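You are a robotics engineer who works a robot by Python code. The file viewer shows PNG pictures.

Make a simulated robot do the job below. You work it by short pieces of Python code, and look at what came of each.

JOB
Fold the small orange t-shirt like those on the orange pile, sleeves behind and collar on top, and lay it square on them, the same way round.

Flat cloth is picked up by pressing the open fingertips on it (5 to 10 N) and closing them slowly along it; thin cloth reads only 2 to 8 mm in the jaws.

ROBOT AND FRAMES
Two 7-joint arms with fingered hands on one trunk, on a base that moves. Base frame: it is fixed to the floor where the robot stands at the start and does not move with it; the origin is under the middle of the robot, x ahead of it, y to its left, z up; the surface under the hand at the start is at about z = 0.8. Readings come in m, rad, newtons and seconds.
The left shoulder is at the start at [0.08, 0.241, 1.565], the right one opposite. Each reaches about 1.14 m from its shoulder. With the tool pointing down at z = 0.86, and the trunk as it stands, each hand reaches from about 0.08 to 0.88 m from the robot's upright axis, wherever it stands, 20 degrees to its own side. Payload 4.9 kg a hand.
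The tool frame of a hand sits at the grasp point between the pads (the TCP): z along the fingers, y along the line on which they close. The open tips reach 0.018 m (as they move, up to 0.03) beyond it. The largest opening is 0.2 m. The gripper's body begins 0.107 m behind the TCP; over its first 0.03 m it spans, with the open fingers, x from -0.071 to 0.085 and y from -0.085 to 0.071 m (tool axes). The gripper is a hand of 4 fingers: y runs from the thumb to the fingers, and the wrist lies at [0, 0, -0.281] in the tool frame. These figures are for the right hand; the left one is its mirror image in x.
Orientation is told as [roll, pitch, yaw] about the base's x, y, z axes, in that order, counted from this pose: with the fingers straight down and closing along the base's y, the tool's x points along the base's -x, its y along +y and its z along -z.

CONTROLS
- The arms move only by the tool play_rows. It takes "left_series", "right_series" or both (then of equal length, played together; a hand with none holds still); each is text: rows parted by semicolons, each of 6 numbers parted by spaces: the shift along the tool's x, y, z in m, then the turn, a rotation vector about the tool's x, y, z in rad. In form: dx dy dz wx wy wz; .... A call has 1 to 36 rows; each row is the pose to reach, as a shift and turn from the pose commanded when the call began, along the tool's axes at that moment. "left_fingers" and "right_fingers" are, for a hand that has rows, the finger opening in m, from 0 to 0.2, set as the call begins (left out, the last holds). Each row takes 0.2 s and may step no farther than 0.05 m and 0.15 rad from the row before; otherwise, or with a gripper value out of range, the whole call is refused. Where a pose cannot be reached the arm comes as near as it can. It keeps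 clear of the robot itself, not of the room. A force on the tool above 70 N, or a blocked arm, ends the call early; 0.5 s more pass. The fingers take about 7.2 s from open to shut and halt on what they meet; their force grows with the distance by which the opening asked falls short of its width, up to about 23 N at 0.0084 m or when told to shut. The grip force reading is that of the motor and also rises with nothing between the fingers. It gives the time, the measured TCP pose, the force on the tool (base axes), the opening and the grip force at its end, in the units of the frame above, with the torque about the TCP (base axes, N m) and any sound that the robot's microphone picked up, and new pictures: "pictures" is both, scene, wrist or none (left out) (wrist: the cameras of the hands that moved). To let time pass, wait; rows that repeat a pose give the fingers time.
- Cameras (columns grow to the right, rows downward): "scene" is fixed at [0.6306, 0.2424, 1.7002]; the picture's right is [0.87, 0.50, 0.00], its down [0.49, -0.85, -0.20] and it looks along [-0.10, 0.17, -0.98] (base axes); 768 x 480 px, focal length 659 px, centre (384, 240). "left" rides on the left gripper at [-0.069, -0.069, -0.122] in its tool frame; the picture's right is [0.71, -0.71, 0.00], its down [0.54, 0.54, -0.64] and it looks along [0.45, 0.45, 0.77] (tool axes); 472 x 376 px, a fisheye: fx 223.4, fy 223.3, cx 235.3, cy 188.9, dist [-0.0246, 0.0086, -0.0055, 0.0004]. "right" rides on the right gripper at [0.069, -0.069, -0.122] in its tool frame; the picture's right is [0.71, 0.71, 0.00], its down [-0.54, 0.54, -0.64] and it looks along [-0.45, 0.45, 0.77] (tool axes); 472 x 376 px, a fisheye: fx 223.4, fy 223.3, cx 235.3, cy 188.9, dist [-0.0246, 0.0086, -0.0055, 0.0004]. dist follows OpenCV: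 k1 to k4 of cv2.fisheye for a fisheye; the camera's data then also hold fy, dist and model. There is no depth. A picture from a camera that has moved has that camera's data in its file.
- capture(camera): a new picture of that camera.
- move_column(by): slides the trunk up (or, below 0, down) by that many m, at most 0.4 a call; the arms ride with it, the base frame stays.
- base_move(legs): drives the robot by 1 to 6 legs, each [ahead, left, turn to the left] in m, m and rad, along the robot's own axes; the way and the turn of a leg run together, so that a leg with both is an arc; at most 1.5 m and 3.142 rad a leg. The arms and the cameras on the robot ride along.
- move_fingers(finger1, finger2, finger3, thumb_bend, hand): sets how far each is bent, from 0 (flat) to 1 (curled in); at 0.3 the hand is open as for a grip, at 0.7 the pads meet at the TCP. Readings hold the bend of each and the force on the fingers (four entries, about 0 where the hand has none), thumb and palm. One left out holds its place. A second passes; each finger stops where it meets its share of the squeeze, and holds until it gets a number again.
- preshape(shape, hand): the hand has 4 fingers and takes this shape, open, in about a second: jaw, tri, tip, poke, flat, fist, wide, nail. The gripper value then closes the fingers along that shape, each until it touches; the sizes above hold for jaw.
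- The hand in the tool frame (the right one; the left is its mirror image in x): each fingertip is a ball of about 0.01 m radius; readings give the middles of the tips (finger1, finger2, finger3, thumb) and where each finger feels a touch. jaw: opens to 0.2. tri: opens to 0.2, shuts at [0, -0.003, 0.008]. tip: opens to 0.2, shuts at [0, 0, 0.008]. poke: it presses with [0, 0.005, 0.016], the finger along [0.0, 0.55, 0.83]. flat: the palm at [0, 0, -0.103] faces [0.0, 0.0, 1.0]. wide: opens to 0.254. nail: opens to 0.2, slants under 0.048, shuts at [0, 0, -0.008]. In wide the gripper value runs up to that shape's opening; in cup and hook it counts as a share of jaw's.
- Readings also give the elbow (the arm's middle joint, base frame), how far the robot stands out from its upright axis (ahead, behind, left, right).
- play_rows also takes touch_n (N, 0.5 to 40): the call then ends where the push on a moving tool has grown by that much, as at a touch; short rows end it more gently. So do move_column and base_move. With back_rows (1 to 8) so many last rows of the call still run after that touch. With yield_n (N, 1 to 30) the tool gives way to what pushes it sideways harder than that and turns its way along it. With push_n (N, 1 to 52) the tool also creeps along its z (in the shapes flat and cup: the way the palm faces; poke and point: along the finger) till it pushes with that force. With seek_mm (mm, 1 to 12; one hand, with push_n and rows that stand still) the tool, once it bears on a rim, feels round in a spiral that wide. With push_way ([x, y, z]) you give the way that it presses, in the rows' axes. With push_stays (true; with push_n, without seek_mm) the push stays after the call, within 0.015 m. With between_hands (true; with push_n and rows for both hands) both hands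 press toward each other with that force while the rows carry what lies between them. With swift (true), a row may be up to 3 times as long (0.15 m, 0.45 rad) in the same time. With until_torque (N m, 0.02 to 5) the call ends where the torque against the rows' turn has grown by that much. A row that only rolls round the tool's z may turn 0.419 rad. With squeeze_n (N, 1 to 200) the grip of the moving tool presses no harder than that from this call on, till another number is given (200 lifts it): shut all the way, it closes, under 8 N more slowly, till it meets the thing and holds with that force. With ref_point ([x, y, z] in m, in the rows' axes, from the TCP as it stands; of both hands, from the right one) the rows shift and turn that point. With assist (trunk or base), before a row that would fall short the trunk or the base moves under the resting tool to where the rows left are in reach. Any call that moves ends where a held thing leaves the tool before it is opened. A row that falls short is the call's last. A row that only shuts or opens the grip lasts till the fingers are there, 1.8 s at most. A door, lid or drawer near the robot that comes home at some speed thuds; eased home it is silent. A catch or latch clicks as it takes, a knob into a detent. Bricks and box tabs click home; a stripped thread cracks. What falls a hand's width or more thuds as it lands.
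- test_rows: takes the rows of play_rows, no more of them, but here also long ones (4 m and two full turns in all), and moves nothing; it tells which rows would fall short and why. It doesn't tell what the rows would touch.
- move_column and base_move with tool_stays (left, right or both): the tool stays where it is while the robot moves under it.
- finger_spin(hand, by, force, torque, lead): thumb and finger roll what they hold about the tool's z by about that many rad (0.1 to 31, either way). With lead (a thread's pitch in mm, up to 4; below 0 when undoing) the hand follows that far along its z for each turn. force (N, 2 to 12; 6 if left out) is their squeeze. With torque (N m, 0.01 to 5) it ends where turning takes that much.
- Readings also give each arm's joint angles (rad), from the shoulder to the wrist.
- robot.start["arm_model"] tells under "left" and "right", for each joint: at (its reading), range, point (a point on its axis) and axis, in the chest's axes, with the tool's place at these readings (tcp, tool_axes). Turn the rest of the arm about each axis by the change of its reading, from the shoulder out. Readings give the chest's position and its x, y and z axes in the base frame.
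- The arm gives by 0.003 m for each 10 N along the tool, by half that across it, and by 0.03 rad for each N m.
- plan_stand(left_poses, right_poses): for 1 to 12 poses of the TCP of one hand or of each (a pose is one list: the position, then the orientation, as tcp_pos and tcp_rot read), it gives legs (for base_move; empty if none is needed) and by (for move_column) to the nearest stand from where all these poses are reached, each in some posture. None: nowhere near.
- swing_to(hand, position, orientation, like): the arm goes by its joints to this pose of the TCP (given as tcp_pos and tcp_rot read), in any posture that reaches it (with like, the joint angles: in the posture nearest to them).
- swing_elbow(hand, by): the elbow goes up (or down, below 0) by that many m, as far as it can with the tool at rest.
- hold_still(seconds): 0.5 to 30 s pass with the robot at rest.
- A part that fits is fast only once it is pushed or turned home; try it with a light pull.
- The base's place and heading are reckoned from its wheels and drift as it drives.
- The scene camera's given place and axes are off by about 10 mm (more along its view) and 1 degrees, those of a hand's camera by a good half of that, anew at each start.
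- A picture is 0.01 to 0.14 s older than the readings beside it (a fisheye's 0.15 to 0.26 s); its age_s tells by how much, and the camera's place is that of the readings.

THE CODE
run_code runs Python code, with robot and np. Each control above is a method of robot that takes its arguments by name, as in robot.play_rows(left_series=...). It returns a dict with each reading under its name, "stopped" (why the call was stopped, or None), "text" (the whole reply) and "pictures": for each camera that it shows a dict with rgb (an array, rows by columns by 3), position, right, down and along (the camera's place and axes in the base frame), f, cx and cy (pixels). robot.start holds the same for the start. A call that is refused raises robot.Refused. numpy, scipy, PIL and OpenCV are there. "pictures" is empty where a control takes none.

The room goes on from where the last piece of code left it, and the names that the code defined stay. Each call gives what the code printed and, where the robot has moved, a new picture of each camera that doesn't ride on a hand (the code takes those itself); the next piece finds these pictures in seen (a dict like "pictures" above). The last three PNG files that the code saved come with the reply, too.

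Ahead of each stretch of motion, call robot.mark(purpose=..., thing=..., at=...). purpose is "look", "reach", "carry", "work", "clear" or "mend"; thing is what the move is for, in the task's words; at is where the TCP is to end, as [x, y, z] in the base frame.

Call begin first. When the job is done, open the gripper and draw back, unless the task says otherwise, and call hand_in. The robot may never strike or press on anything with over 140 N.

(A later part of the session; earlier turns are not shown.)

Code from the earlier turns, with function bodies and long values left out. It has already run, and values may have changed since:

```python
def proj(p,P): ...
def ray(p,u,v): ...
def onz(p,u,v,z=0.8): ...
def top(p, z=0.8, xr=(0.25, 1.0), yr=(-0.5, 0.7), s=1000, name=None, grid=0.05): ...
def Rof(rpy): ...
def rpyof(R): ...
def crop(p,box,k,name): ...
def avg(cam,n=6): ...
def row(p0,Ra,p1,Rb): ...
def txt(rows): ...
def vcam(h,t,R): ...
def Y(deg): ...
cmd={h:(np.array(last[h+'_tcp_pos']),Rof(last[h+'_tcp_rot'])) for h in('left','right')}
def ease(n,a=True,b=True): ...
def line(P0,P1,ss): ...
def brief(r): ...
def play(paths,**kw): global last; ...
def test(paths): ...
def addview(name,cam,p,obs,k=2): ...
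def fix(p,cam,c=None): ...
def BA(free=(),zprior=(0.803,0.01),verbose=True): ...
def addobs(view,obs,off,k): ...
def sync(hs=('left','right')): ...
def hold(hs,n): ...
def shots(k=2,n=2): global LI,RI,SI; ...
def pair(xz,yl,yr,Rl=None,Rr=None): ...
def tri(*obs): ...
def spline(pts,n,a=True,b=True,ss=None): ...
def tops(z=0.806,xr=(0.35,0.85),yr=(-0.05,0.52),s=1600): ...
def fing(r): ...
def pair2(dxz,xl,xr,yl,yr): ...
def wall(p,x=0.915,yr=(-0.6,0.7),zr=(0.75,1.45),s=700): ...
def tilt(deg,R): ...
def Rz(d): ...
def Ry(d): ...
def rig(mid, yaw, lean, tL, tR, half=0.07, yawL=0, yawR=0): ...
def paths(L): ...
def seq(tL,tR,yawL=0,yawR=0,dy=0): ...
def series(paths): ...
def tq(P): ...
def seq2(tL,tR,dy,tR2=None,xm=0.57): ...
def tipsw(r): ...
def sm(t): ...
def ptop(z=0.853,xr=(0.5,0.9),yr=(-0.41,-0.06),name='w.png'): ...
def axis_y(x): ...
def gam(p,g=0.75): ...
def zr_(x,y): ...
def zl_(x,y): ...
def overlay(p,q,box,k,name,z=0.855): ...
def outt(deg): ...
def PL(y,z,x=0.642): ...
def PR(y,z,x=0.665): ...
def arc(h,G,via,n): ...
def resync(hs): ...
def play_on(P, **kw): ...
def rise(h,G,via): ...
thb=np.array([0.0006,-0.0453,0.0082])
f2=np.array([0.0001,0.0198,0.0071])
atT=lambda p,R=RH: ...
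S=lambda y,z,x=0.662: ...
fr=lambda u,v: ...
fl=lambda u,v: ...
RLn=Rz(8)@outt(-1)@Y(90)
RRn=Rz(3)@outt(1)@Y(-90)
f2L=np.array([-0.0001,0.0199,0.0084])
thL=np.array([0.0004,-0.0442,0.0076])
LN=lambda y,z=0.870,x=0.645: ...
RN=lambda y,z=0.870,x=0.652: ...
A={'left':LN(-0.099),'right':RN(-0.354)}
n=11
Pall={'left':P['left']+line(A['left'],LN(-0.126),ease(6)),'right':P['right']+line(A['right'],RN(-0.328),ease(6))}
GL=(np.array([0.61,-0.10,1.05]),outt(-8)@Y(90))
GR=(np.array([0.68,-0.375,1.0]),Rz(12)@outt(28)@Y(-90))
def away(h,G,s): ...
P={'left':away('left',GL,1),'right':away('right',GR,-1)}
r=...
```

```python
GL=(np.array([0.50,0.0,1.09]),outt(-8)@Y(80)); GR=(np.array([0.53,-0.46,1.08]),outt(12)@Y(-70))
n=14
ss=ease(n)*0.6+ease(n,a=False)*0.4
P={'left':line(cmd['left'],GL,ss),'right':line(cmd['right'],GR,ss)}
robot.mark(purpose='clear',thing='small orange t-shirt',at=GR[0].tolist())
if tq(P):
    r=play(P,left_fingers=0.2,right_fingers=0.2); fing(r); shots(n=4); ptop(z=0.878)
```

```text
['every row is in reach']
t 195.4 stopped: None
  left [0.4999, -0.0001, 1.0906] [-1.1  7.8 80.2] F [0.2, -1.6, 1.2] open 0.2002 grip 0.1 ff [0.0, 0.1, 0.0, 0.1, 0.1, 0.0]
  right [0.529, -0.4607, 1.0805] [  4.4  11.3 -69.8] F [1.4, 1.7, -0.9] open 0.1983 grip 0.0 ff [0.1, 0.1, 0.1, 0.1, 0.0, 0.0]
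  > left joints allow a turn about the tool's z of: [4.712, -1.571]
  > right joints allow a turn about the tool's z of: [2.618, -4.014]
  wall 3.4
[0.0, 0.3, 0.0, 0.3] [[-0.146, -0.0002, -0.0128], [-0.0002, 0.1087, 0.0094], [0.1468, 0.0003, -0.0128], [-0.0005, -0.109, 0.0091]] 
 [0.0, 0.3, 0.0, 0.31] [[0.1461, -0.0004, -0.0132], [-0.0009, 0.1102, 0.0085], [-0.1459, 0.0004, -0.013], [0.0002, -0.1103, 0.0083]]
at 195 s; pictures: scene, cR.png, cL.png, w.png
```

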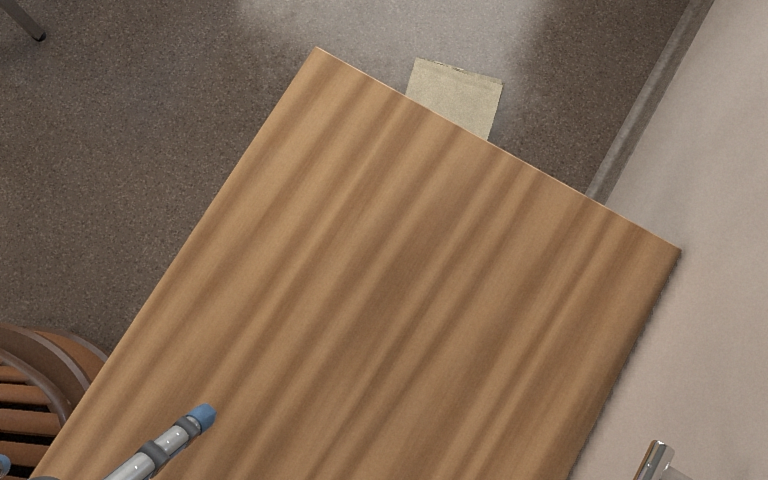

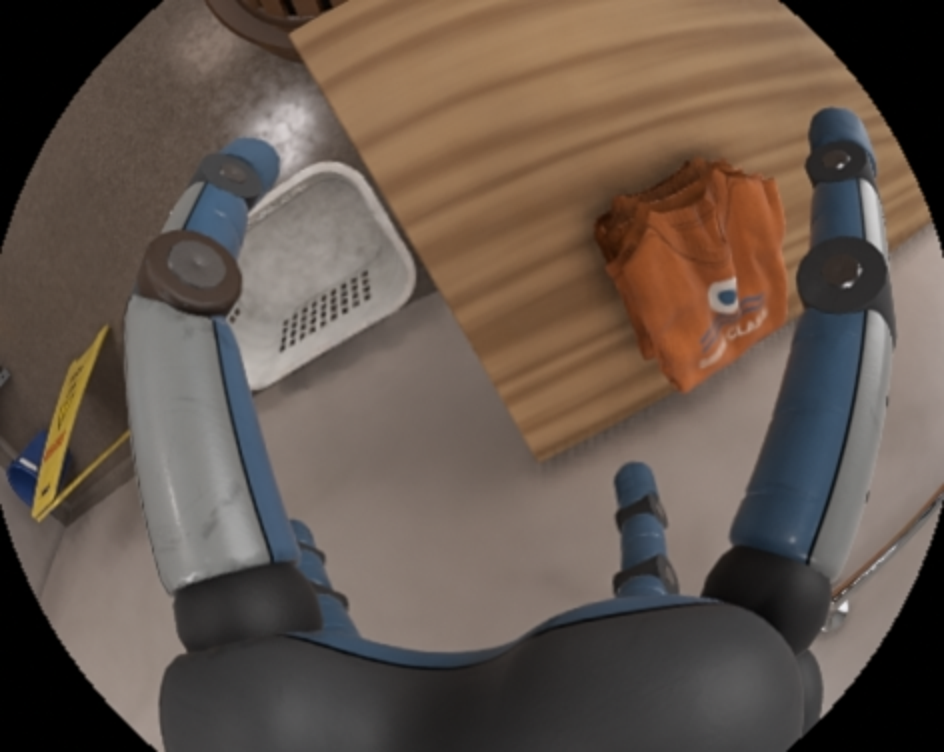

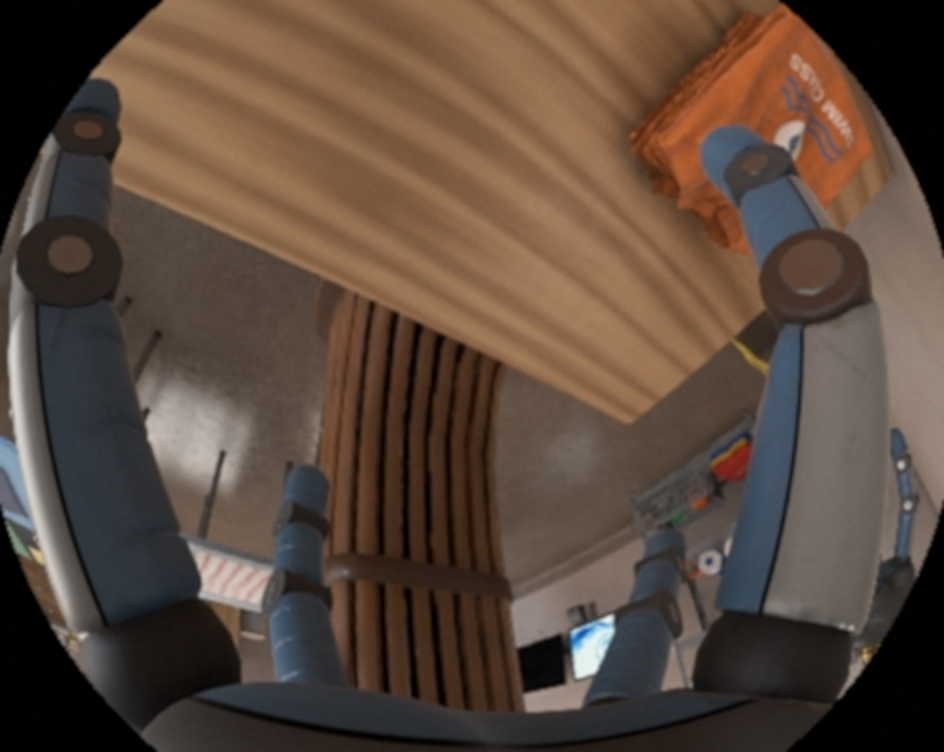

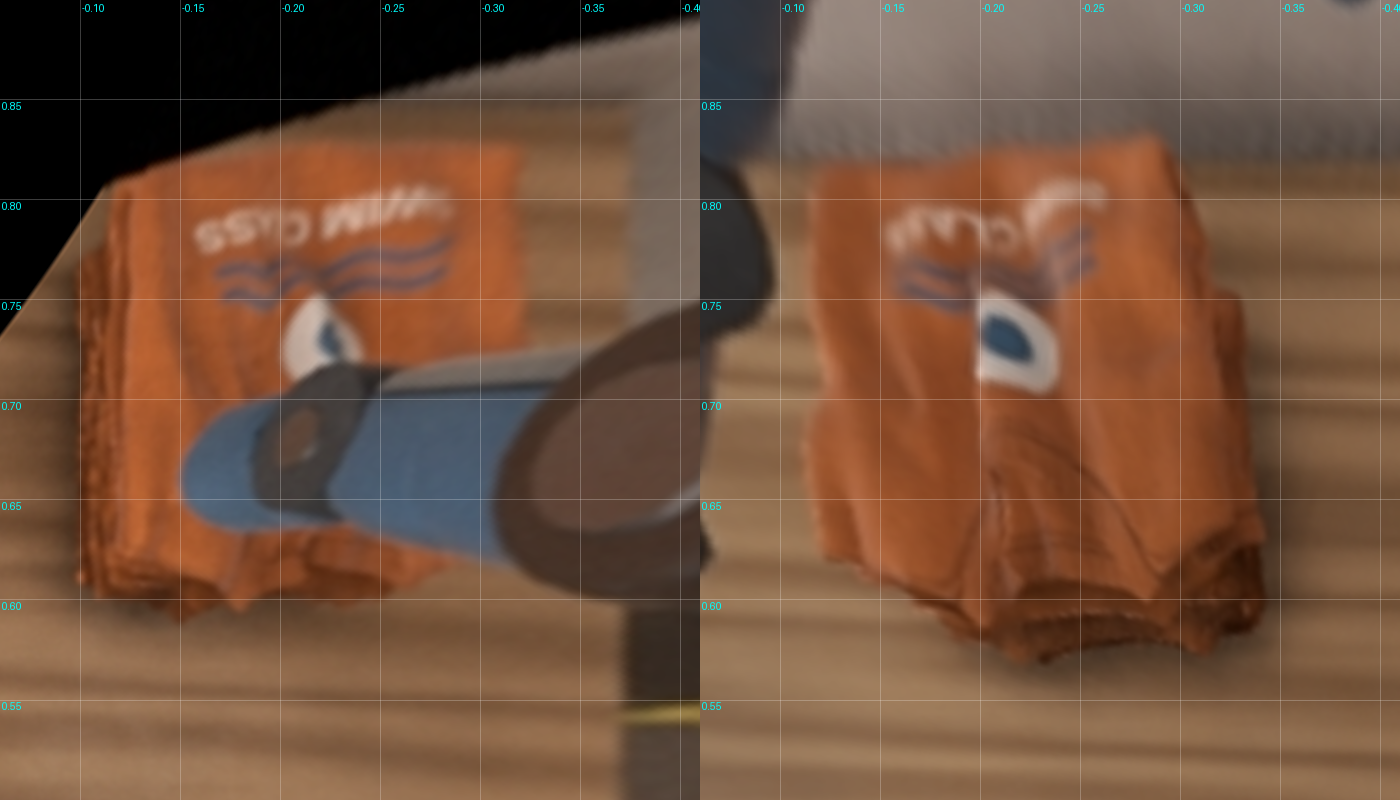

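Request:
hand_in()

```text
Handed in.
```

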